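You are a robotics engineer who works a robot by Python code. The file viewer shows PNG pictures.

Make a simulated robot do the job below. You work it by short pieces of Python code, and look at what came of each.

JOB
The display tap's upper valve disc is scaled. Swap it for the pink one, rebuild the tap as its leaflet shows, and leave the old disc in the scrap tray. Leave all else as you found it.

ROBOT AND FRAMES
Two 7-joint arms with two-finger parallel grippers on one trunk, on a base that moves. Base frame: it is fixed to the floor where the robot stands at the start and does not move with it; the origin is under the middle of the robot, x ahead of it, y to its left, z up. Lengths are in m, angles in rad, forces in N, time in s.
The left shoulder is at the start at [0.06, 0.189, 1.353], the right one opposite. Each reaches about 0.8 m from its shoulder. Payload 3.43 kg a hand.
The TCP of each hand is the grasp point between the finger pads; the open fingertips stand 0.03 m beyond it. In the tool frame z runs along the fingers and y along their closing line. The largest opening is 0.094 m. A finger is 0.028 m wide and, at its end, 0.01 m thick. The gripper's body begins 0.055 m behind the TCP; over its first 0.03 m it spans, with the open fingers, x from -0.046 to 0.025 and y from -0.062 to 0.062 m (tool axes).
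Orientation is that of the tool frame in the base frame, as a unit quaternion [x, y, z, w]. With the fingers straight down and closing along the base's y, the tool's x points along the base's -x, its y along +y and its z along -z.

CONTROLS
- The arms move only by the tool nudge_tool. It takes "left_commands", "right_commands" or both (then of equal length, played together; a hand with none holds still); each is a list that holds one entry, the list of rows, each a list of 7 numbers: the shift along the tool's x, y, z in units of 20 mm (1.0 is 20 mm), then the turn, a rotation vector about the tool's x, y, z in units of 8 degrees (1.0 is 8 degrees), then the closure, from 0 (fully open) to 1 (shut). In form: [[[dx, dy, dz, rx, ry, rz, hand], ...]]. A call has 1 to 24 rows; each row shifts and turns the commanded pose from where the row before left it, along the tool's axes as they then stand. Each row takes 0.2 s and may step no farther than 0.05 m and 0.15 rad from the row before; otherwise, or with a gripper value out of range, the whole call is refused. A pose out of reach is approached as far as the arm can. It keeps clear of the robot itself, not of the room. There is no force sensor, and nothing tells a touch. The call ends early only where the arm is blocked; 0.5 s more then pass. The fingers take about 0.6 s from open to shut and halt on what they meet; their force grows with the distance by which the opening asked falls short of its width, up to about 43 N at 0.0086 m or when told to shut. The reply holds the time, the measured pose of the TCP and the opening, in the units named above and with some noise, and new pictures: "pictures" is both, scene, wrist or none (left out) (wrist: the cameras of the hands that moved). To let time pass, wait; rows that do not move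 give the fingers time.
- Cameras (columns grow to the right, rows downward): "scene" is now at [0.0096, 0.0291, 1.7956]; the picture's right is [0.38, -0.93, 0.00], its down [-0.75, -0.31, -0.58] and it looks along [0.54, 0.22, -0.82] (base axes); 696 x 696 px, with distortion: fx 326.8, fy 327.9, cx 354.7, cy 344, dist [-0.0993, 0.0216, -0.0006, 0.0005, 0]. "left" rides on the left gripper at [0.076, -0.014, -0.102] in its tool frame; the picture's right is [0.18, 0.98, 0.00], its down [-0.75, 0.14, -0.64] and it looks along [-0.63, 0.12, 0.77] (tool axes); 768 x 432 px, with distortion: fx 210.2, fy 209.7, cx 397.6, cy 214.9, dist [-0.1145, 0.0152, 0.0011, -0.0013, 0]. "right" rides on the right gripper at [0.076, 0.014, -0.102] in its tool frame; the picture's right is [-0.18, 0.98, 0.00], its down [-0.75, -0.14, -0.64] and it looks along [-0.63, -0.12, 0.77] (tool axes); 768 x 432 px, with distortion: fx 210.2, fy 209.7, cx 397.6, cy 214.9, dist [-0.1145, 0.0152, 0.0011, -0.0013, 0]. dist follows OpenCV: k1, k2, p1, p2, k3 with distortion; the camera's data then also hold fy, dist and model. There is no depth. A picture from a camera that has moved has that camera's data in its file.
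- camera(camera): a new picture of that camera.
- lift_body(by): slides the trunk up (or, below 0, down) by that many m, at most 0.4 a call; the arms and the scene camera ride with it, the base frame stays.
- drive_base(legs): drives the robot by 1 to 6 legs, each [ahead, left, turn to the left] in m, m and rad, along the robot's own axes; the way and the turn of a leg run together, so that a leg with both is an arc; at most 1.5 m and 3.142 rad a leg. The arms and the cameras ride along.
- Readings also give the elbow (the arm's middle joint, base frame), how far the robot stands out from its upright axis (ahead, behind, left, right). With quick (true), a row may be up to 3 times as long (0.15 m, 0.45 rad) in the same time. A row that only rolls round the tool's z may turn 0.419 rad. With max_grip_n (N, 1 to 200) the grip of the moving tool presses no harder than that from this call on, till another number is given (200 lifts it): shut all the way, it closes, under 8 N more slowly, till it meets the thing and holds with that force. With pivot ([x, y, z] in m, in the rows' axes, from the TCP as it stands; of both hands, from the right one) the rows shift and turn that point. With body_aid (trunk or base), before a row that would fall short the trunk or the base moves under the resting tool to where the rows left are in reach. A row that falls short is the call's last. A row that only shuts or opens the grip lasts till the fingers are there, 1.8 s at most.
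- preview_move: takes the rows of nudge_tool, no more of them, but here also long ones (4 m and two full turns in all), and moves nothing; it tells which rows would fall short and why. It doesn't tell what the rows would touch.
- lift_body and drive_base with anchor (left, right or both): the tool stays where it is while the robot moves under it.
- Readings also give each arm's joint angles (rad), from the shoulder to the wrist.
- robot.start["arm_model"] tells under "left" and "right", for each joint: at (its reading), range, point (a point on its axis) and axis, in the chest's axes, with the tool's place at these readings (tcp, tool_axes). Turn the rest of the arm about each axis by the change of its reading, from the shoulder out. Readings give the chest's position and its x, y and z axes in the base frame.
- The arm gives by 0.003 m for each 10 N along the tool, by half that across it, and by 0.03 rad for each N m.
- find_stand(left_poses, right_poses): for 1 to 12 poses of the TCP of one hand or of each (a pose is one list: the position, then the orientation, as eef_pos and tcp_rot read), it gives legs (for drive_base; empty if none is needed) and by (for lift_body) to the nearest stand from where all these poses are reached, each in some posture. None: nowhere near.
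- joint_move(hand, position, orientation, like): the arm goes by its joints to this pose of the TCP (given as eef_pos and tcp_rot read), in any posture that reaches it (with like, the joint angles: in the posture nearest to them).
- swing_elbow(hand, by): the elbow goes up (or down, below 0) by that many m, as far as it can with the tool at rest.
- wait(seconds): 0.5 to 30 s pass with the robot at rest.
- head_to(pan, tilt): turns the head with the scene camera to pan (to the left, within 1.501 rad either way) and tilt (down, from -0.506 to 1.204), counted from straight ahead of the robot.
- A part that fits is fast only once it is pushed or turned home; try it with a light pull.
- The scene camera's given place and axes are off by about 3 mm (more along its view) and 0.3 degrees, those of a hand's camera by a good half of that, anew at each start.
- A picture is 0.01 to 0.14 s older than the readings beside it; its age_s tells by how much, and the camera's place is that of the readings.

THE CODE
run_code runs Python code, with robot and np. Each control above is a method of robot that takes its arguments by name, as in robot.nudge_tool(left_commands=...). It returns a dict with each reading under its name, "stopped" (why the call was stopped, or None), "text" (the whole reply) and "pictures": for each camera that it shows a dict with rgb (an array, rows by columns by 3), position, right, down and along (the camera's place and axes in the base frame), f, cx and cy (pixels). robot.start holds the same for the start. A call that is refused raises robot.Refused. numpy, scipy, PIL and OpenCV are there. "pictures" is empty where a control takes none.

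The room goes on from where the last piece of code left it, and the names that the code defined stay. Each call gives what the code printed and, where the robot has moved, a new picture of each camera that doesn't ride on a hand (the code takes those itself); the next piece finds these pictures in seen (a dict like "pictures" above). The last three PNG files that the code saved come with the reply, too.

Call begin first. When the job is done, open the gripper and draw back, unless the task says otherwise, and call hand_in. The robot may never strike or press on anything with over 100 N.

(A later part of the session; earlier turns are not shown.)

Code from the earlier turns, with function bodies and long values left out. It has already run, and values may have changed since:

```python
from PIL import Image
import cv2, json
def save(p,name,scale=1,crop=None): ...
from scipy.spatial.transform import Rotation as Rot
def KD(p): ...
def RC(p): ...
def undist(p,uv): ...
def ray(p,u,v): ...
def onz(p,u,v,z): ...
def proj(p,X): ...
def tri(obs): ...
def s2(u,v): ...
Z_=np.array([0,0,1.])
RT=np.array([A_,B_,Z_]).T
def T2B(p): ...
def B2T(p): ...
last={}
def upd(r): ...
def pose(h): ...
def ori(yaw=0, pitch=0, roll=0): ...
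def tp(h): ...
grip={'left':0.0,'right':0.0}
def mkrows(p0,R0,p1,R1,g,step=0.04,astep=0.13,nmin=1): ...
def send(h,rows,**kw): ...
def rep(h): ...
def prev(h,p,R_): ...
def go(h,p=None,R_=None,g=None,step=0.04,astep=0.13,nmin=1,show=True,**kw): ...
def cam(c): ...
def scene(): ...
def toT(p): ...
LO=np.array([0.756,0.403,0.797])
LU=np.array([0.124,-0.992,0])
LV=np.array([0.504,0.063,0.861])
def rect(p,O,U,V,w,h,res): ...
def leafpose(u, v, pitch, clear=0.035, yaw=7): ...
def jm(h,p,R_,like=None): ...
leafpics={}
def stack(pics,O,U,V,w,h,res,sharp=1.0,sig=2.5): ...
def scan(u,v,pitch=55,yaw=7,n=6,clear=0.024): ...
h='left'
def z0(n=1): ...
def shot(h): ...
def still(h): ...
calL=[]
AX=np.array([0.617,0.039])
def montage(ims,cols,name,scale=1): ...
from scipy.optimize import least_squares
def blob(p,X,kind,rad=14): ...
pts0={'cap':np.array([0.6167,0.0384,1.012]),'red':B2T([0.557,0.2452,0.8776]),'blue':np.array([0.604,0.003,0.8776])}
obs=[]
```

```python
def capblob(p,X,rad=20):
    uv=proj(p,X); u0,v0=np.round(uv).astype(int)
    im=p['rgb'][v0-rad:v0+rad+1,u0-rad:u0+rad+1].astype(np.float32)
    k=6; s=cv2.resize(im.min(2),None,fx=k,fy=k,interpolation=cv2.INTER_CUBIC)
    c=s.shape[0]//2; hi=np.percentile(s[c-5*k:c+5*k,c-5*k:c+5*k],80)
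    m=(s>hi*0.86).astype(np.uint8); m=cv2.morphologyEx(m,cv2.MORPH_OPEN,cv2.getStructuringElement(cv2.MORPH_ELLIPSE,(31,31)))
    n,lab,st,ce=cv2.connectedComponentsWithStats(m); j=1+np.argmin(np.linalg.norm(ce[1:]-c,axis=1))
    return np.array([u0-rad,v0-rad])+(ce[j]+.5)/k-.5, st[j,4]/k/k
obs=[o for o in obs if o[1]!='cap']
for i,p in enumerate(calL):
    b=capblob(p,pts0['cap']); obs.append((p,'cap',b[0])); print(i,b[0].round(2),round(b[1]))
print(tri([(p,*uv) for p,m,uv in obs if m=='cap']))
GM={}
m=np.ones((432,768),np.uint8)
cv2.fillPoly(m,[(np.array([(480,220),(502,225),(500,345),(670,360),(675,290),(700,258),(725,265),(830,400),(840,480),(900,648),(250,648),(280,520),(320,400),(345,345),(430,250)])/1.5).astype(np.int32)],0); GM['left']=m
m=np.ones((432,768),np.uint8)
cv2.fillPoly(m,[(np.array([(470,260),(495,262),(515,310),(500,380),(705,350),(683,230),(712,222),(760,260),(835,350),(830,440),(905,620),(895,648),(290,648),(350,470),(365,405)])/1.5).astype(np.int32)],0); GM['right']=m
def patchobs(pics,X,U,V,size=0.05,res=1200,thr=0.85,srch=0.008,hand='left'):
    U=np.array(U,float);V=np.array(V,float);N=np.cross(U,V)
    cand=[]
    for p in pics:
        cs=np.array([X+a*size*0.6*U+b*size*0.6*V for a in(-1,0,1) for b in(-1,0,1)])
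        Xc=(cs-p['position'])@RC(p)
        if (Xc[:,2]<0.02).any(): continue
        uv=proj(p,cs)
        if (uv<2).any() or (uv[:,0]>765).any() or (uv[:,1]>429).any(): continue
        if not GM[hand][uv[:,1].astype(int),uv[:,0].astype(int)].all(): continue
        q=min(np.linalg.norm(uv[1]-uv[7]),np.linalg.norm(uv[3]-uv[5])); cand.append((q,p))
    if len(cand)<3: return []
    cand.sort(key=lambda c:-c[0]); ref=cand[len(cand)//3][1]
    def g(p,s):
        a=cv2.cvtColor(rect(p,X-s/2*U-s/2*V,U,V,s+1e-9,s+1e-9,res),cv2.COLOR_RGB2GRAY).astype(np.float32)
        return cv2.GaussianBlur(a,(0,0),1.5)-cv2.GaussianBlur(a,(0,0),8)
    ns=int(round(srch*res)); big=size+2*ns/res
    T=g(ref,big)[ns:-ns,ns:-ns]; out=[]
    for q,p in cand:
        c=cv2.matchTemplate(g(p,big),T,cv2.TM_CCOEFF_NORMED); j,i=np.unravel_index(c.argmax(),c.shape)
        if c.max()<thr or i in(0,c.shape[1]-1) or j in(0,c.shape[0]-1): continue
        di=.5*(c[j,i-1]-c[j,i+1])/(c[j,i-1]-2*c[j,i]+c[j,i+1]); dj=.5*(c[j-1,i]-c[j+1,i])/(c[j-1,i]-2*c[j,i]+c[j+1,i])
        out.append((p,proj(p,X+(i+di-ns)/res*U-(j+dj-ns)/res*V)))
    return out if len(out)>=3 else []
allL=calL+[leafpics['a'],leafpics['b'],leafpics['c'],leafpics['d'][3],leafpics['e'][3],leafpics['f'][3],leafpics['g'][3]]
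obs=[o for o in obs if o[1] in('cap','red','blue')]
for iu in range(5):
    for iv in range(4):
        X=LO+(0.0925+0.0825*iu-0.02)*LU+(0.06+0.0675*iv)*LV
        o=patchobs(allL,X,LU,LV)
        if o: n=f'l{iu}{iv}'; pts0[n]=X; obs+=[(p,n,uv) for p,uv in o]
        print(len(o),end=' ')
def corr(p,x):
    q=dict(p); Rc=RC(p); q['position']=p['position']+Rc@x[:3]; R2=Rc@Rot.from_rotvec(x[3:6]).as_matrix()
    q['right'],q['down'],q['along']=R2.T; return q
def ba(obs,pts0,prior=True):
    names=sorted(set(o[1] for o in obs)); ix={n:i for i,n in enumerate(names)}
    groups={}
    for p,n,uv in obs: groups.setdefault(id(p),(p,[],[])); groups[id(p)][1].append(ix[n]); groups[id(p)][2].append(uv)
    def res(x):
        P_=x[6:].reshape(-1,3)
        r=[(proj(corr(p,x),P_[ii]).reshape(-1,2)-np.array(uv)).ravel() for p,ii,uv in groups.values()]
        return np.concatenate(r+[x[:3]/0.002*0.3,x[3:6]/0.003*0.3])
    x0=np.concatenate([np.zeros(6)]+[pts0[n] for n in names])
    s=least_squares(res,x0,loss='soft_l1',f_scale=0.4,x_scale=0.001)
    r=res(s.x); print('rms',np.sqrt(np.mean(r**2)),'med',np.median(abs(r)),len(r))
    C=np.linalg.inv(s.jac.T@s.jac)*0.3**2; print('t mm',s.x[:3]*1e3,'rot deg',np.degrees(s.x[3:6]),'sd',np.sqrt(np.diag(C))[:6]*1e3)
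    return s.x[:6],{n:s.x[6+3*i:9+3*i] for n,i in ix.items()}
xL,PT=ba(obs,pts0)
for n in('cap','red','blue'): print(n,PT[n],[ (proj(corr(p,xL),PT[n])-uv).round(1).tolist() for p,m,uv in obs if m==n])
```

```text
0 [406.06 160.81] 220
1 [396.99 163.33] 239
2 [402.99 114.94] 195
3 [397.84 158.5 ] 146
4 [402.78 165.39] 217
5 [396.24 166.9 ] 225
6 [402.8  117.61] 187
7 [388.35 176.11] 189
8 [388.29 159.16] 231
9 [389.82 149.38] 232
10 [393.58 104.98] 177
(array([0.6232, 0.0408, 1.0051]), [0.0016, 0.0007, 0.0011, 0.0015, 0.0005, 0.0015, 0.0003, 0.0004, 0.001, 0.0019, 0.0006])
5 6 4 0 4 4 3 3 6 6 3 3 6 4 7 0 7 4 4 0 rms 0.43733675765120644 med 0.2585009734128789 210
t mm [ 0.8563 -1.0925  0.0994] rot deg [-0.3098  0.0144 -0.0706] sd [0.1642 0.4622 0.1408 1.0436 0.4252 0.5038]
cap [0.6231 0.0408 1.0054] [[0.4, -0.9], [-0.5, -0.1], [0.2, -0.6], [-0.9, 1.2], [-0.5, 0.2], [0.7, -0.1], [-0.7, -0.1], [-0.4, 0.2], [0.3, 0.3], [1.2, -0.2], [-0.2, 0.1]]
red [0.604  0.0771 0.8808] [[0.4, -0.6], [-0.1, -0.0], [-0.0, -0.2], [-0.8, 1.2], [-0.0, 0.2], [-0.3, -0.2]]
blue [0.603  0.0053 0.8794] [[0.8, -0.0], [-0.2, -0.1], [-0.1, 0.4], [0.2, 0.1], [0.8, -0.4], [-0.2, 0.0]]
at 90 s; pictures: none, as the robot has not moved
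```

```python
XC={'left':xL,'right':np.zeros(6)}
def shot(h,wait=True):
    if wait: upd(robot.wait(seconds=0.5))
    r=robot.camera(camera=h); raw=toT(r['pictures'][h]); p=corr(raw,XC[h]); p['raw']=raw
    p['tp'],p['tR']=tp(h); p['hand']=h; p['w']=last[h+'_gripper_width']; p['q']=last[h+'_joint angles']
    return p
AX=PT['cap'][:2].copy()
c0=np.array([*AX,1.06]); R0=ori(0)
go('left',c0+[0,0,0.03],R0,astep=0.145)
hy=[]
for d,yw in [((0.015,0,0),0),((-0.015,0,0),0),((0,0.015,0),0),((0,-0.015,0),0),((0,0,0.015),0),((0,0,-0.008),0),((0,0,0.0),8),((0,0,0.0),-8),((0,0,0.015),0),((0,0,0.015),0)]:
    go('left',c0+d,ori(yw),show=False); go('left',c0,R0,show=False,nmin=2)
    p=shot('left'); hy.append(p)
    e1=capblob(p,PT['cap'])[0]-proj(p,PT['cap']); e2=blob(p,PT['blue'],'blue',8)[0]-proj(p,PT['blue'])
    print(d,yw,((p['tp']-c0)*1e3).round(1),'cap',e1.round(2),'blue',e2.round(2),p['q'])
```

```text
left at [0.6241 0.0414 1.089 ] err mm [ 1.   0.6 -1. ] deg [ 0.36  0.06 -0.06] w 0.094
(0.015, 0, 0) 0 [0.2 2.6 1.3] cap [-0.79 -0.15] blue [-1.03  0.12] [-0.363, 0.672, 0.606, 1.414, 0.005, 0.449, 0.356]
(-0.015, 0, 0) 0 [-1.1  1.6 -0.8] cap [0.5  1.65] blue [0.07 0.96] [-0.367, 0.675, 0.607, 1.414, 0.007, 0.445, 0.36]
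(0, 0.015, 0) 0 [-0.5 -0.5 -0.6] cap [0.83 0.92] blue [0.21 0.48] [-0.372, 0.677, 0.606, 1.41, -0.012, 0.447, 0.389]
(0, -0.015, 0) 0 [ 1.6  2.4 -1.6] cap [ 1.   -0.13] blue [ 0.26 -0.2 ] [-0.365, 0.681, 0.604, 1.407, 0.005, 0.447, 0.354]
(0, 0, 0.015) 0 [ 1.1 -0.1  1.5] cap [0.21 0.08] blue [-0.28 -0.2 ] [-0.367, 0.679, 0.6, 1.405, 0.003, 0.456, 0.36]
(0, 0, -0.008) 0 [ 0.2 -0.7 -0.7] cap [-0.78  1.87] blue [-0.81  1.09] [-0.37, 0.681, 0.602, 1.407, 0.003, 0.452, 0.372]
(0, 0, 0.0) 8 [-0.  -0.5  0. ] cap [ 0.64 -0.24] blue [ 0.12 -0.17] [-0.368, 0.677, 0.6, 1.41, -0.003, 0.457, 0.374]
(0, 0, 0.0) -8 [-0.2 -0.8  0.4] cap [ 0.63 -0.7 ] blue [ 0.03 -0.57] [-0.372, 0.679, 0.602, 1.408, -0.002, 0.452, 0.375]
(0, 0, 0.015) 0 [-1.2 -0.4  0.5] cap [ 0.45 -0.13] blue [-0.11 -0.  ] [-0.368, 0.674, 0.606, 1.414, -0.002, 0.447, 0.372]
(0, 0, 0.015) 0 [ 0.3 -0.7  1.5] cap [1.45 1.55] blue [0.61 1.09] [-0.368, 0.677, 0.602, 1.408, -0.002, 0.452, 0.372]
at 113 s; pictures: scene
```

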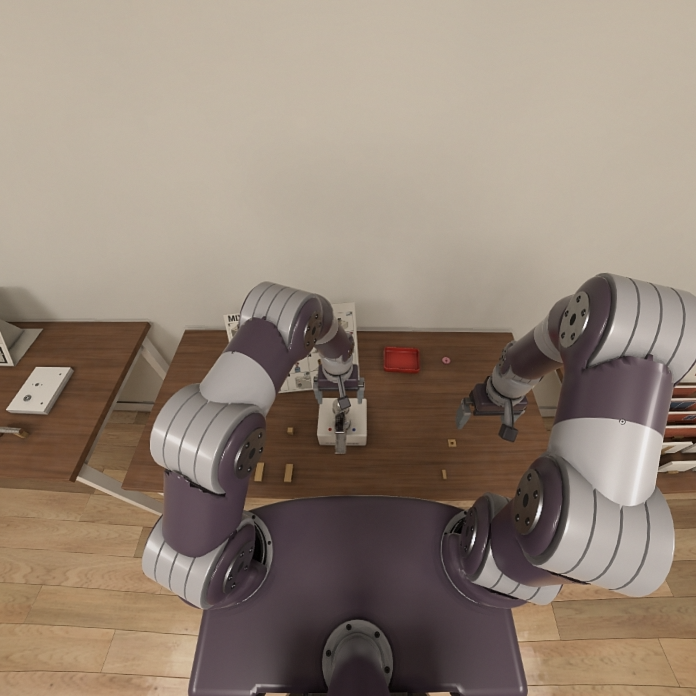

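```python
def gray(p): return cv2.cvtColor(p['rgb'],cv2.COLOR_RGB2GRAY).astype(np.float32)
def shift(p0,p1,uv,rad=16):
    u,v=np.round(uv).astype(int); T=gray(p0)[v-rad:v+rad+1,u-rad:u+rad+1]
    W=np.array([[1,0,u-rad],[0,1,v-rad]],np.float32)
    _,W=cv2.findTransformECC(T,gray(p1),W,cv2.MOTION_TRANSLATION,(3,100,1e-7),None,3)
    return W[:,2]-[u-rad,v-rad]
h='left'
p0=shot(h); uc=proj(p0,PT['cap']); ub=proj(p0,PT['blue'])
print('px/mm',[(proj(p0,PT['cap']-d*0.001)-uc).round(2) for d in np.eye(3)])
cum=np.zeros(3)
for d in [(0,.5,0)]*5+[(0,-.5,0)]*5+[(.5,0,0)]*5+[(-.5,0,0)]*5+[(0,0,-.5)]*3+[(0,0,.5)]*3:
    send(h,[[d[0]/20,d[1]/20,d[2]/20,0,0,0,0]]); cum+=d
    p=shot(h); print(cum,'read',(p0['tR'].T@(p['tp']-p0['tp'])*1e3).round(1),'cap',shift(p0,p,uc).round(2),'blue',shift(p0,p,ub,8).round(2))
```

```text
px/mm [array([ 0.22, -1.1 ]), array([-1.21, -0.21]), array([ 0.01, -0.55])]
[0.  0.5 0. ] read [0. 0. 0.] cap [ 0.01 -0.  ] blue [ 0.01 -0.01]
[0. 1. 0.] read [0. 0. 0.] cap [0. 0.] blue [-0.01  0.  ]
[0.  1.5 0. ] read [-1.   2.1  2.6] cap [-1.47 -0.41] blue [-0.92 -0.26]
[0. 2. 0.] read [-1.   2.1  2.6] cap [-1.48 -0.41] blue [-0.94 -0.28]
[0.  2.5 0. ] read [-1.   2.1  2.6] cap [-1.49 -0.37] blue [-0.96 -0.25]
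[0. 2. 0.] read [-1.   2.1  2.6] cap [-1.49 -0.38] blue [-0.96 -0.27]
[0.  1.5 0. ] read [-1.   2.1  2.6] cap [-1.49 -0.38] blue [-0.95 -0.26]
[0. 1. 0.] read [-0.1  0.2  1.7] cap [-0.61  0.15] blue [-0.42 -0.07]
[0.  0.5 0. ] read [-0.4  0.7  2.6] cap [0.26 0.07] blue [ 0.25 -0.09]
[0. 0. 0.] read [-0.4  0.7  2.5] cap [0.3  0.08] blue [ 0.22 -0.07]
[0.5 0.  0. ] read [-0.5  0.7  2.5] cap [0.28 0.09] blue [ 0.24 -0.08]
[1. 0. 0.] read [ 1.7 -0.   1.5] cap [0.89 1.1 ] blue [0.74 0.79]
[1.5 0.  0. ] read [0.8 1.  0.3] cap [0.51 1.94] blue [0.53 1.52]
[2. 0. 0.] read [0.9 1.  0.3] cap [0.47 1.97] blue [0.5  1.54]
[2.5 0.  0. ] read [1.9 0.8 0. ] cap [-0.22  2.49] blue [0.05 2.02]
[2. 0. 0.] read [1.9 0.8 0. ] cap [-0.23  2.51] blue [0.07 2.07]
[1.5 0.  0. ] read [0.5 1.3 0.3] cap [-0.23  1.27] blue [-0.08  1.14]
[1. 0. 0.] read [0.4 1.3 0.3] cap [-0.23  1.26] blue [-0.08  1.07]
[0.5 0.  0. ] read [-0.5  0.6  1. ] cap [-0.31  0.44] blue [-0.19  0.35]
[0. 0. 0.] read [-0.5  0.6  1.1] cap [-0.29  0.44] blue [-0.22  0.32]
[ 0.   0.  -0.5] read [-0.5  0.6  1.1] cap [-0.31  0.45] blue [-0.23  0.34]
[ 0.  0. -1.] read [-0.6  1.1  0.1] cap [-0.65 -0.22] blue [-0.31  0.04]
[ 0.   0.  -1.5] read [-1.   0.4  0.2] cap [ 0.   -0.44] blue [ 0.12 -0.04]
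[ 0.  0. -1.] read [-1.   0.4  0.2] cap [-0.01 -0.39] blue [ 0.1  -0.03]
[ 0.   0.  -0.5] read [ 1.  -0.3  0.5] cap [0.79 0.05] blue [0.69 0.11]
[0. 0. 0.] read [ 1.  -0.3  0.6] cap [0.79 0.06] blue [0.71 0.11]
at 136 s; pictures: scene
```

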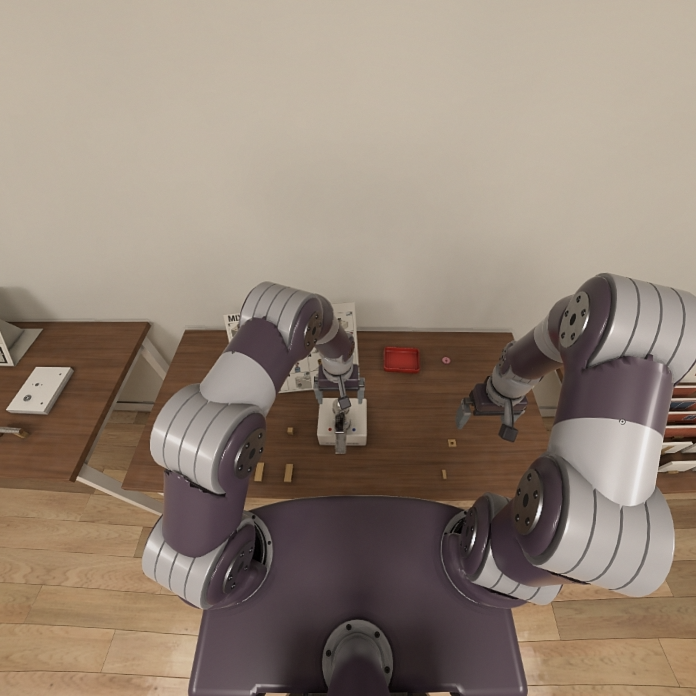

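```python
AM=robot.start['arm_model']
def chest():
    C=np.array(last['chest axes']).T; return RT.T@np.array(last['chest position']),RT.T@C
def fk(h,q,ch=None):
    m=AM[h]; R_=np.eye(3); t=np.zeros(3); pts=[]
    for i in range(7):
        a=np.array(m['axis'][i]);a=a/np.linalg.norm(a);pt=np.array(m['point'][i])
        pts.append(R_@pt+t)
        Ri=Rot.from_rotvec(a*(q[i]-m['at'][i])).as_matrix()
        t=R_@(pt-Ri@pt)+t; R_=R_@Ri
    c,C=ch or chest()
    return c+C@(R_@np.array(m['tcp'])+t),C@R_@np.array(m['tool_axes']).T,[c+C@x for x in pts]
def ik(h,p,R_,q0,ch=None):
    rg=np.array(AM[h]['range']); q0=np.clip(q0,rg[:,0]+.06,rg[:,1]-.06)
    def res(q):
        a,b,_=fk(h,q,ch); return np.concatenate([(a-p)*10,Rot.from_matrix(b@R_.T).as_rotvec()*3,(q-q0)*0.01])
    s=least_squares(res,q0,bounds=(rg[:,0]+.05,rg[:,1]-.05))
    return s.x,np.linalg.norm(s.fun[:6])
print(fk('left',last['left_joint angles'])[0],tp('left')[0])
def iks(h,p,R_,ch=None):
    out=[]
    for q5 in(-2,-.8,.8,2):
      for q7 in(-2,2):
        for q6 in(-1,.5):
            q,e=ik(h,np.array(p),R_,[0,0.9,0.6,1.2,q5,q6,q7],ch)
            if e<0.01 and not any(np.abs(q-o)[4:].max()<0.5 for o in out): out.append(q)
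    return out
for yaw in (30,45,60,90):
    R_=ori(yaw,85,180); p=np.array([*AX,0.93])-0.10*R_[:,2]*[1,1,0]
    print(yaw,p,[q.round(2).tolist() for q in iks('right',p,R_)])
```

```text
[0.6224 0.0393 1.0614] [0.6224 0.0398 1.0609]
30 [ 0.5368 -0.009   0.93  ] []
45 [ 0.5526 -0.0297  0.93  ] [[-0.09, 1.61, 0.79, 1.13, -0.71, -1.78, 2.89]]
60 [ 0.5733 -0.0455  0.93  ] [[0.14, 1.63, 0.64, 1.09, -1.18, -1.56, 2.94]]
90 [ 0.6231 -0.0588  0.93  ] [[0.19, 1.88, 0.33, 0.55, -1.78, -1.56, -2.77]]
at 136 s; pictures: none, as the robot has not moved
```

```python
CMD={h:[*tp(h)] for h in('left','right')}
def go(h,p=None,R_=None,g=None,step=0.04,astep=0.14,nmin=1,show=True,hold=0,**kw):
    p0,R0=CMD[h]
    if g is not None: grip[h]=g
    p1=p0.copy() if p is None else np.array(p,float); R1=R0 if R_ is None else R_
    r=send(h,mkrows(p0,R0,p1,R1,grip[h],step,astep,nmin)+[[0,0,0,0,0,0,grip[h]]]*hold,**kw)
    CMD[h]=[p1,R1]
    p2,R2=tp(h); e=np.linalg.norm(p2-p1)
    if show or e>0.004: print(h,'at',p2,'err mm',((p2-p1)*1000).round(1),'deg',np.degrees(Rot.from_matrix(R2@R1.T).as_rotvec()).round(2),'w',last[h+'_gripper_width'])
    if r['stopped'] or 'short' in r['text']: print('!!',r['stopped'],r['text'][:300])
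    return r
def jm(h,p,R_,like=None):
    kw={} if like is None else dict(like=[float(x) for x in like])
    r=upd(robot.joint_move(hand=h,position=[float(x) for x in T2B(p)],orientation=[float(x) for x in Rot.from_matrix(RT@R_).as_quat()],**kw))
    if r['stopped']: print('STOPPED',r['stopped'])
    CMD[h]=[np.array(p,float),R_]; rep(h); return r
def prev(h,p,R_):
    p0,R0=CMD[h]; rows=mkrows(p0,R0,np.array(p,float),R_,grip[h],step=0.05,astep=0.2)
    return robot.preview_move(**{h+'_commands':[rows]})['text']
def lift(by):
    r=upd(robot.lift_body(by=by))
    for h in CMD: CMD[h]=[*tp(h)]
    print(last['chest position'],r['stopped'])
go('left',[0.62,0.05,1.15],ori(0))
go('left',[0.60,0.30,1.15],ori(0))
lift(-0.08)
surv=[]
for p in ([0.56,0.24,0.93],[0.58,0.36,0.93],[0.68,0.30,0.93]):
    go('left',p,ori(0)); surv.append(shot('left'))
go('left',[0.60,0.30,1.0],ori(0))
survR=[]
for p in ([0.56,-0.28,0.92],[0.64,-0.28,0.92]):
    go('right',p,ori(0)); survR.append(shot('right'))
montage([p['rgb'][0:260,130:660] for p in surv+survR],2,'m.png',1.5)
```

```text
left at [0.6229 0.0517 1.1489] err mm [ 2.9  1.7 -1.1] deg [-0.06  0.36 -0.18] w 0.094
left at [0.6035 0.2996 1.1505] err mm [ 3.5 -0.4  0.5] deg [-0.18  0.37 -0.06] w 0.094
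[0.1732, 0.053, 1.2783] None
left at [0.5623 0.2396 0.9278] err mm [ 2.3 -0.4 -2.2] deg [-0.08  0.24 -0.18] w 0.094
left at [0.5808 0.3594 0.9289] err mm [ 0.8 -0.6 -1.1] deg [-0.21  0.15 -0.18] w 0.094
left at [0.6797 0.2989 0.9297] err mm [-0.3 -1.1 -0.3] deg [-0.08  0.24 -0.06] w 0.094
left at [0.6008 0.3002 0.9987] err mm [ 0.8  0.2 -1.3] deg [-0.1   0.13 -0.06] w 0.094
right at [ 0.5607 -0.2809  0.9198] err mm [ 0.7 -0.9 -0.2] deg [0.03 0.23 0.07] w 0.0939
right at [ 0.6397 -0.2799  0.9183] err mm [-0.3  0.1 -1.7] deg [-0.18  0.37  0.18] w 0.0939
at 152 s; pictures: scene, m.png
```

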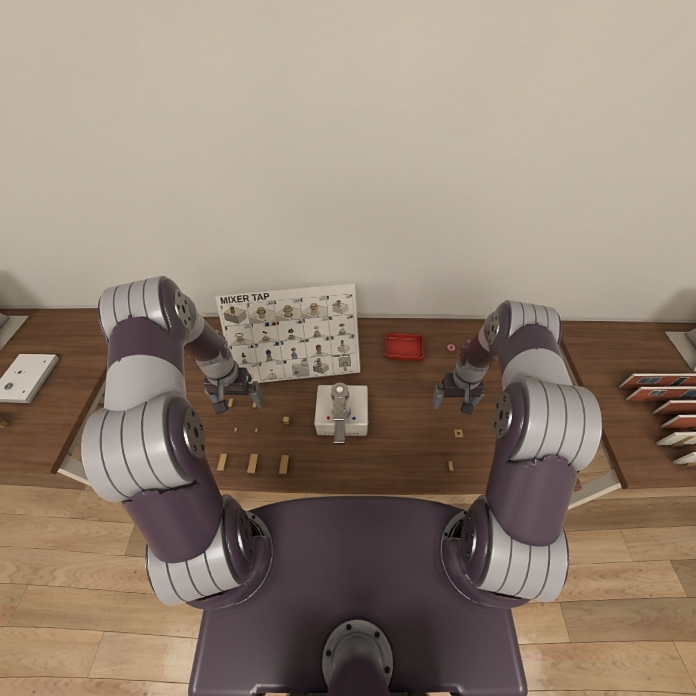

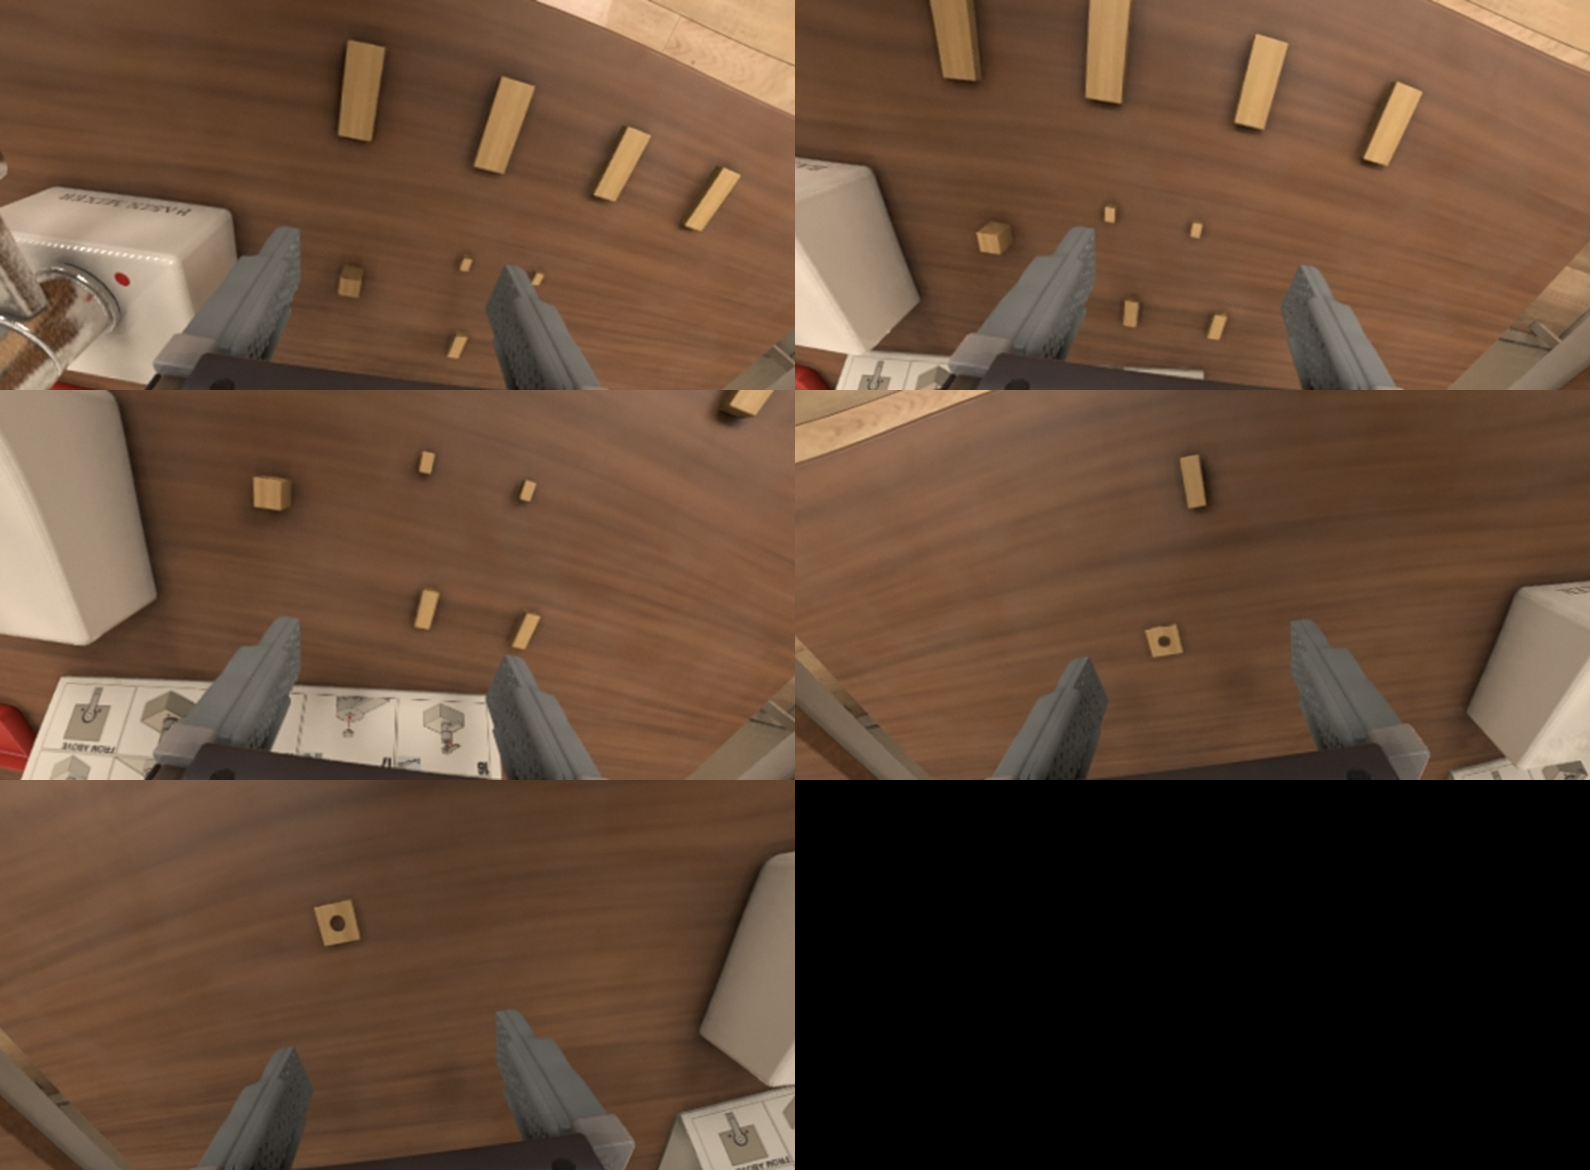

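```python
go('left',[0.56,0.36,1.05],ori(0))
go('right',[0.60,-0.2,1.10],ori(0))
calR=[]
for yaw,dz,off in [(0,0.06,0),(-45,0.06,0.01),(-90,0.055,0),(-130,0.08,-0.02),(-70,0.10,0.03),(0,0.10,-0.03),(45,0.055,0.0),(90,0.055,0),(135,0.06,0.0),(160,0.09,-0.02),(110,0.10,0.03),(70,0.055,-0.03),(20,0.055,0.02)]:
    R_=ori(yaw); p=np.array([*AX,1.005+dz])+off*R_[:,0]
    go('right',p,R_,show=False); calR.append(shot('right'))
go('right',[0.60,-0.2,1.10],ori(0))
montage([p['rgb'][20:260,270:510] for p in calR],5,'m.png',1.2)
```

```text
left at [0.5595 0.3594 1.0469] err mm [-0.5 -0.6 -3.1] deg [-0.21  0.15 -0.06] w 0.094
right at [ 0.5984 -0.2017  1.1005] err mm [-1.6 -1.7  0.5] deg [-0.11  0.02 -0.06] w 0.0939
right at [ 0.5986 -0.2008  1.099 ] err mm [-1.4 -0.8 -1. ] deg [0.15 0.21 0.41] w 0.0939
at 186 s; pictures: scene, m.png
```

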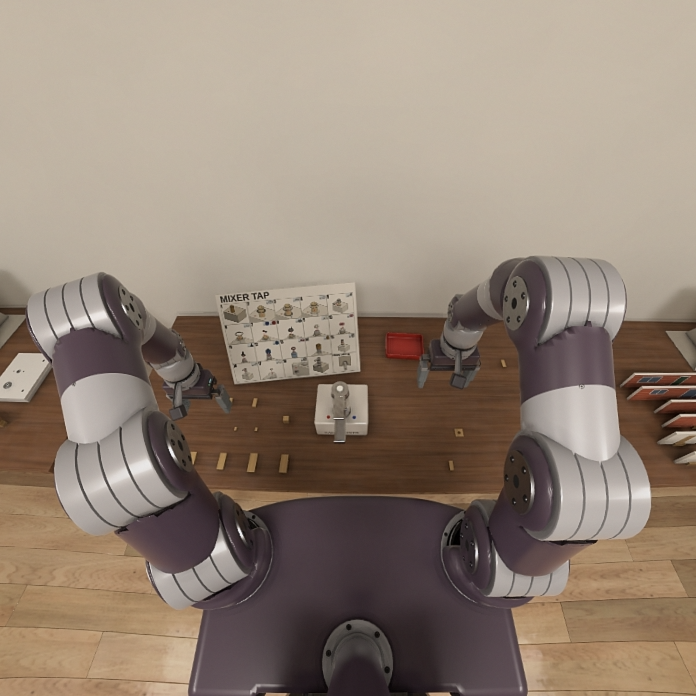

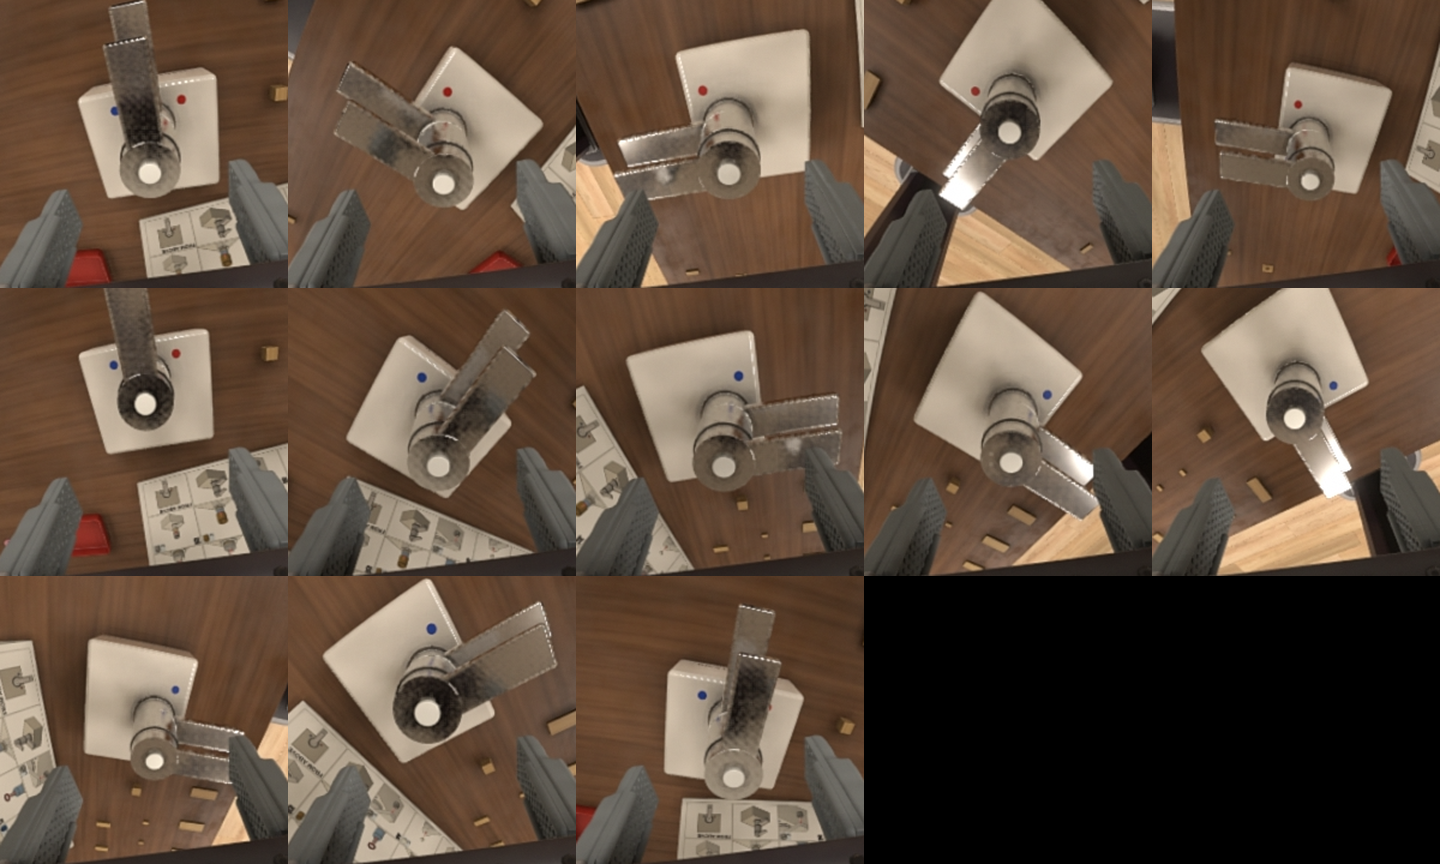

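```python
RW=ori(80,82,180)
pw=np.array([*AX,0.93])-0.10*RW[:,2]*[1,1,0]
print(pw,[q.round(2).tolist() for q in iks('right',pw,RW)])
p1=np.array([0.57,-0.22,1.02])
qs=iks('right',p1,RW); print([q.round(2).tolist() for q in qs])
for yaw in (60,70,90):
    R_=ori(yaw,82,180); p=np.array([*AX,0.93])-0.10*R_[:,2]*[1,1,0]
    print(yaw,p,[q.round(2).tolist() for q in iks('right',p,R_)],[q.round(2).tolist() for q in iks('right',p1,R_)])
```

```text
[ 0.6059 -0.0567  0.93  ] [[0.2, 1.15, 1.04, 0.76, -1.63, -1.44, -2.95]]
[[0.67, 0.96, 0.77, 1.18, -2.08, -1.54, -2.94]]
60 [ 0.5736 -0.045   0.93  ] [[0.14, 1.23, 0.78, 1.42, -1.16, -1.54, 2.88]] [[0.74, 0.62, 1.37, 0.96, -1.8, -1.47, -2.95]]
70 [ 0.5892 -0.0523  0.93  ] [[0.19, 0.96, 1.51, 0.48, -1.44, -1.4, -2.95], [0.19, 1.4, 0.4, 1.53, -1.39, -1.46, 2.95]] [[0.71, 0.79, 1.07, 1.08, -1.95, -1.5, -2.95]]
90 [ 0.6231 -0.0582  0.93  ] [[0.19, 1.35, 0.66, 0.86, -1.79, -1.49, -2.87]] [[0.62, 1.04, 0.68, 1.11, -2.2, -1.62, -2.89]]
at 186 s; pictures: none, as the robot has not moved
```

```python
for roll in (160,-160):
    R_=ori(88,82,roll); print(roll,[q.round(2).tolist() for q in iks('right',p1,R_)])
cands=[(roll,iks('right',p1,ori(88,82,roll))) for roll in (160,-160)]
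roll,q=min([(r_,q) for r_,qs in cands for q in qs if q[6]<0 and q[5]<0],key=lambda c:abs(c[1][6]))
RW=ori(88,82,roll); print(roll,q)
go('right',[0.55,-0.25,1.08],ori(30))
jm('right',[0.57,-0.22,1.04],RW,like=q)
```

```text
160 [[0.63, 0.85, 1.49, 0.16, -2.14, -1.79, -2.95], [0.63, 1.28, 0.15, 1.52, -2.18, -1.54, 2.95]]
-160 [[0.63, 1.04, 0.66, 1.15, -2.18, -1.59, -2.56]]
-160 [ 0.628   1.0444  0.6561  1.1546 -2.1767 -1.5934 -2.5562]
right at [ 0.5512 -0.2502  1.0767] err mm [ 1.2 -0.2 -3.3] deg [ 0.25 -0.2   0.16] w 0.0939
right p [ 0.5697 -0.2201  1.0412] z [ 0.036  0.99  -0.139] x [0.348 0.118 0.93 ] w 0.0939 q [0.63, 0.955, 0.681, 1.21, -2.175, -1.597, -2.546]
at 191 s; pictures: scene
```

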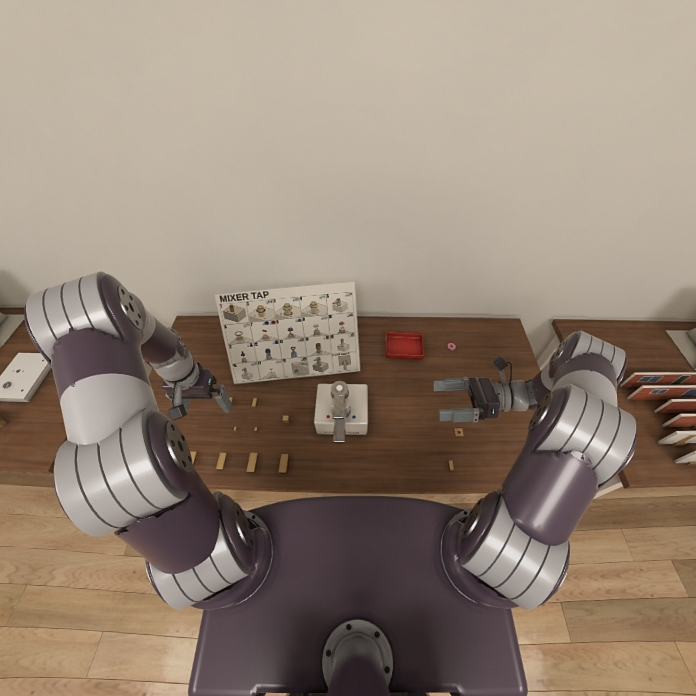

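```python
print(prev('right',[0.60,-0.05,0.935],RW))
go('right',[0.60,-0.12,0.96],RW); sv=[shot('right')]
go('right',[0.60,-0.05,0.935],RW); sv.append(shot('right')); rep('right')
save(sv[-1],'r.png',1.5)
u,v=proj(sv[-1],[*AX,0.96]); print(u,v, sv[-1]['position'])
def vview(p,c,w=0.16,h=0.16,res=6000):
    # rectified view on the vertical plane through c facing the camera
    d=np.array(c)-p['position']; d[2]=0; d/=np.linalg.norm(d); U=np.cross(d,Z_)
    return rect(p,np.array(c)-w/2*U-h/2*Z_,U,Z_,w+1e-9,h+1e-9,res),U
def grid(im,c,w,h,res,step=0.01):
    im=im.copy()
    for z in np.arange(np.ceil((c[2]-h/2)/step)*step,c[2]+h/2,step):
        y=int(round((c[2]+h/2-z)*res)); cv2.line(im,(0,y),(25,y),(0,255,0),1); cv2.putText(im,f'{z:.3f}',(27,y+4),0,0.4,(0,255,0),1)
        cv2.line(im,(im.shape[1]-25,y),(im.shape[1],y),(0,255,0),1)
    for s in np.arange(-np.floor(w/2/step)*step,w/2,step):
        x=int(round((s+w/2)*res)); cv2.line(im,(x,0),(x,25 if abs(s)<1e-6 else 12),(0,255,0),1); cv2.line(im,(x,im.shape[0]),(x,im.shape[0]-(25 if abs(s)<1e-6 else 12)),(0,255,0),1)
    return im
c=[*AX,0.95]; im,U=vview(sv[-1],c,0.2,0.16,6000); print(U); save(grid(im,c,0.2,0.16,6000),'v.png')
```

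```text
every row is in reach
right at [ 0.6012 -0.1198  0.9628] err mm [1.2 0.2 2.8] deg [-0.02  0.17 -0.05] w 0.0939
right at [ 0.6004 -0.0501  0.9343] err mm [ 0.4 -0.1 -0.7] deg [ 0.02 -0.01  0.  ] w 0.0939
right p [ 0.6005 -0.0508  0.9365] z [ 0.035  0.99  -0.139] x [0.346 0.118 0.931] w 0.0939 q [0.182, 1.255, 0.714, 1.019, -1.735, -1.456, -2.642]
394.01939289719775 101.06872996295385 [ 0.6369 -0.1444  1.0151]
[ 0.9972  0.0745 -0.    ]
at 194 s; pictures: scene, r.png, v.png
```

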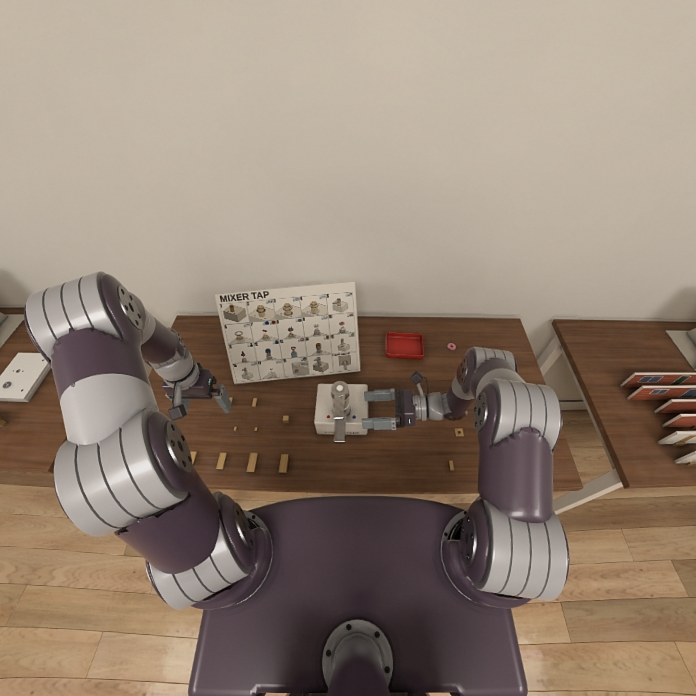

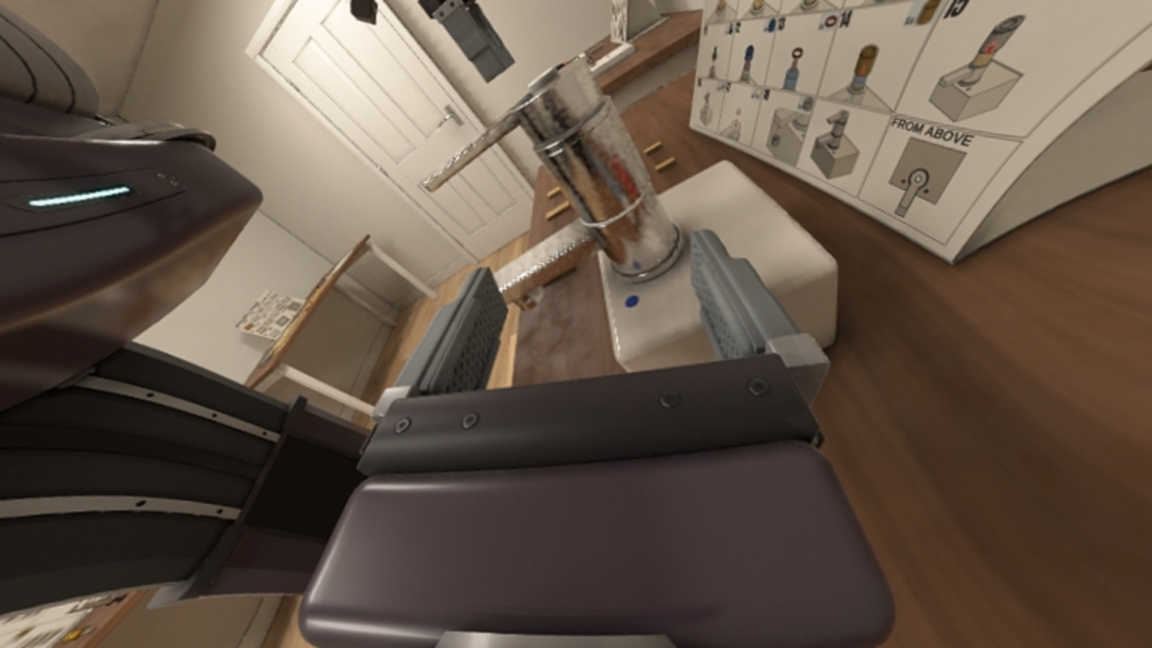

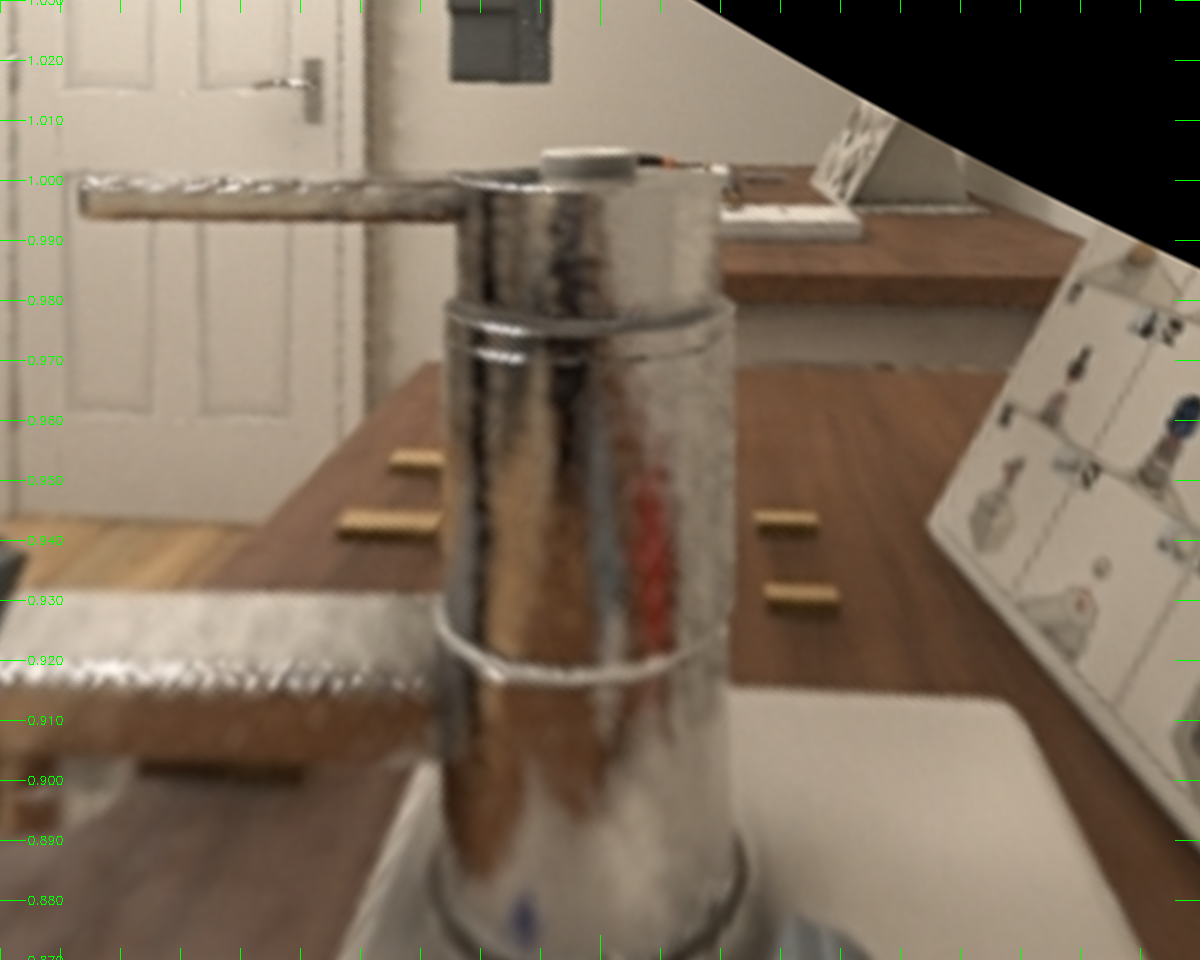

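```python
def raw(p): return p.get('raw',p)
for p in allL: p['hand']='left'
picsL=allL+hy[:6]+surv; picsR=calR+survR+sv
def rawcopy(p):
    q=dict(raw(p)); q['hand']=p['hand']; return q
RL=[rawcopy(p) for p in picsL]; RR=[rawcopy(p) for p in picsR]
OB=[]; P0={'cap':PT['cap'],'red':PT['red'],'blue':PT['blue']}
def visible(p,X):
    uv=proj(p,X); 
    if not(10<uv[0]<758 and 10<uv[1]<422) or ((X-p['position'])@RC(p))[2]<0.02 or not GM[p['hand']][int(uv[1]),int(uv[0])]: return False
    for t in np.linspace(0.05,0.9,60):
        Y=X+t*(p['position']-X); d=Y[:2]-AX
        if Y[2]<1.01 and (np.linalg.norm(d)<0.031 or (abs(d[1])<0.021 and -0.11<d[0]<0 and (0.9<Y[2]<0.935 or Y[2]>0.985))): return False
    return True
for p in RL+RR:
    pc=corr(p,XC[p['hand']])
    if np.linalg.norm(p['position'][:2]-AX)<0.12 and p['position'][2]>1.1:
        OB.append((p,'cap',capblob(pc,PT['cap'])[0]))
    for n in('red','blue'):
        if visible(pc,PT[n]) and np.linalg.norm(p['position']-PT[n])<0.36:
            b=blob(pc,PT[n],n,8)
            if b is not None and 15<b[1]<110: OB.append((p,n,b[0]))
print(len(OB))
def patchobs2(pics,X,U,V,**kw):
    for p in pics: p['_m']=p['hand']
    global GM
    GM['any']=np.ones((432,768),np.uint8)
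    sel=[p for p in pics if all(visible(p,X+a*0.028*np.array(U)+b*0.028*np.array(V)) for a in(-1,0,1) for b in(-1,0,1))]
    return patchobs(sel,X,U,V,hand='any',**kw)
for iu in range(5):
    for iv in range(4):
        X=LO+(0.0925+0.0825*iu-0.02)*LU+(0.06+0.0675*iv)*LV
        o=patchobs2(RL+RR,X,LU,LV)
        if o: n=f'l{iu}{iv}'; P0[n]=X; OB+=[(p,n,uv) for p,uv in o]
        print(len(o),end=' ')
rests={'bar1':onz(surv[0],130+362/1.5,90/1.5,0.803),'bar2':onz(surv[0],130+504/1.5,125/1.5,0.803),'bar3':onz(surv[1],130+(1261-795)/1.5,80/1.5,0.803),'bar4':onz(surv[1],130+(1393-795)/1.5,123/1.5,0.803),
 'sb1':onz(surv[2],130+427/1.5,(609-390)/1.5,0.803),'sb2':onz(surv[2],130+527/1.5,(631-390)/1.5,0.803),'pg1':onz(surv[2],130+427/1.5,(462-390)/1.5,0.803),'pg2':onz(surv[2],130+528/1.5,(490-390)/1.5,0.803),
 'rbar':onz(survR[0],130+(1193-795)/1.5,(481-390)/1.5,0.803),'plate':onz(survR[1],130+337/1.5,(923-780)/1.5,0.803)}
print(rests)
for n,X in rests.items():
    o=patchobs2(RL+RR,X,[0,-1,0],[1,0,0],size=0.06 if n[:3]=='bar' else 0.04,thr=0.8)
    if o: P0[n]=X; OB+=[(p,n,uv) for p,uv in o]
    print(n,len(o),end=' ')
from scipy.sparse import lil_matrix
def corr2(p,x,e):
    q=corr(p,x); q['position']=q['position']+e[:3]; R2=Rot.from_rotvec(e[3:]).as_matrix()@RC(q); q['right'],q['down'],q['along']=R2.T; return q
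def ba2(OB,P0):
    names=sorted(set(o[1] for o in OB)); ix={n:i for i,n in enumerate(names)}; G={}
    for p,n,uv in OB: g=G.setdefault(id(p),(p,[],[])); g[1].append(ix[n]); g[2].append(uv)
    G=list(G.values()); nP=len(names)
    def res(x):
        P_=x[12:12+3*nP].reshape(-1,3); E=x[12+3*nP:].reshape(-1,6); r=[]
        for (p,ii,uv),e in zip(G,E):
            r.append((proj(corr2(p,x[:6] if p['hand']=='left' else x[6:12],e),P_[ii]).reshape(-1,2)-np.array(uv)).ravel()/0.25)
        return np.concatenate(r+[(E/[.0006,.0006,.0006,.002,.002,.002]).ravel(),x[:12]/([.0017]*3+[.003]*3+[.0017]*3+[.003]*3)])
    x0=np.concatenate([np.zeros(12)]+[P0[n] for n in names]+[np.zeros(6*len(G))])
    s=least_squares(res,x0,loss='soft_l1',f_scale=2,x_scale=0.001,max_nfev=15)
    r=res(s.x); nr=2*len(OB); print('px rms',np.sqrt(np.mean(r[:nr]**2))*.25,'med',np.median(abs(r[:nr]))*.25)
    E=s.x[12+3*nP:].reshape(-1,6); print('pose noise sd',E.std(0)*1e3)
    C=np.linalg.inv(s.jac.T@s.jac); print(s.x[:12]*1e3,'\nsd',np.sqrt(np.diag(C))[:12]*1e3)
    return s.x[:6],s.x[6:12],{n:s.x[12+3*i:15+3*i] for n,i in ix.items()},{id(g[0]):e for g,e in zip(G,E)}
xl,xr,PT2,EE=ba2(OB,P0)
for n in PT2: print(n,PT2[n])
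```

```text
61
9 6 5 0 8 8 4 6 10 14 5 5 17 11 10 6 15 8 11 4 {'bar1': array([0.4959, 0.2043, 0.803 ]), 'bar2': array([0.4975, 0.2953, 0.803 ]), 'bar3': array([0.4967, 0.3841, 0.803 ]), 'bar4': array([0.4984, 0.4757, 0.803 ]), 'sb1': array([0.6903, 0.3209, 0.803 ]), 'sb2': array([0.6918, 0.4038, 0.803 ]), 'pg1': array([0.5983, 0.2998, 0.803 ]), 'pg2': array([0.5991, 0.3654, 0.803 ]), 'rbar': array([ 0.4903, -0.2693,  0.803 ]), 'plate': array([ 0.5902, -0.3108,  0.803 ])}
bar1 17 bar2 17 bar3 13 bar4 13 sb1 18 sb2 14 pg1 15 pg2 15 rbar 7 plate 14 px rms 0.1418976770766167 med 0.06464738169614748
pose noise sd [0.7921 0.9766 0.8007 0.5399 0.5666 0.6768]
[ 1.5489 -1.6     0.7871 -3.9951  0.7523 -1.3096  2.2492 -1.6192 -1.677  -0.1692  1.1854  1.6572] 
sd [0.1985 0.3446 0.3498 0.7488 0.7222 0.7352 0.2135 0.316  0.3927 0.7211 0.739  0.8283]
bar1 [0.4968 0.2037 0.8043]
bar2 [0.4991 0.295  0.8035]
bar3 [0.498  0.3838 0.803 ]
bar4 [0.4995 0.4751 0.803 ]
blue [0.6036 0.0053 0.8776]
cap [0.6239 0.0413 1.0042]
l00 [0.7955 0.3341 0.8501]
l01 [0.8275 0.3341 0.9049]
l02 [0.8628 0.3393 0.9648]
l10 [0.8052 0.2522 0.851 ]
l11 [0.8378 0.2602 0.9083]
l12 [0.8737 0.2573 0.9632]
l13 [0.9063 0.2609 1.0199]
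l20 [0.8135 0.1704 0.8479]
l21 [0.8481 0.1764 0.9088]
l22 [0.8786 0.1869 0.9633]
l23 [0.9166 0.1829 1.0243]
l30 [0.8245 0.0895 0.8503]
l31 [0.857  0.0917 0.9069]
l32 [0.8912 0.0986 0.9671]
l33 [0.9259 0.1058 1.0269]
l40 [0.8326 0.0056 0.8476]
l41 [0.8663 0.0097 0.9063]
l42 [0.8999 0.014  0.9648]
l43 [0.937  0.0234 1.0233]
pg1 [0.5994 0.3005 0.8029]
pg2 [0.5985 0.3641 0.8036]
plate [ 0.5915 -0.3101  0.8008]
rbar [ 0.4905 -0.2709  0.8051]
red [0.6048 0.0779 0.8782]
sb1 [0.6906 0.3224 0.8041]
sb2 [0.6907 0.4034 0.8031]
at 194 s; pictures: none, as the robot has not moved
```

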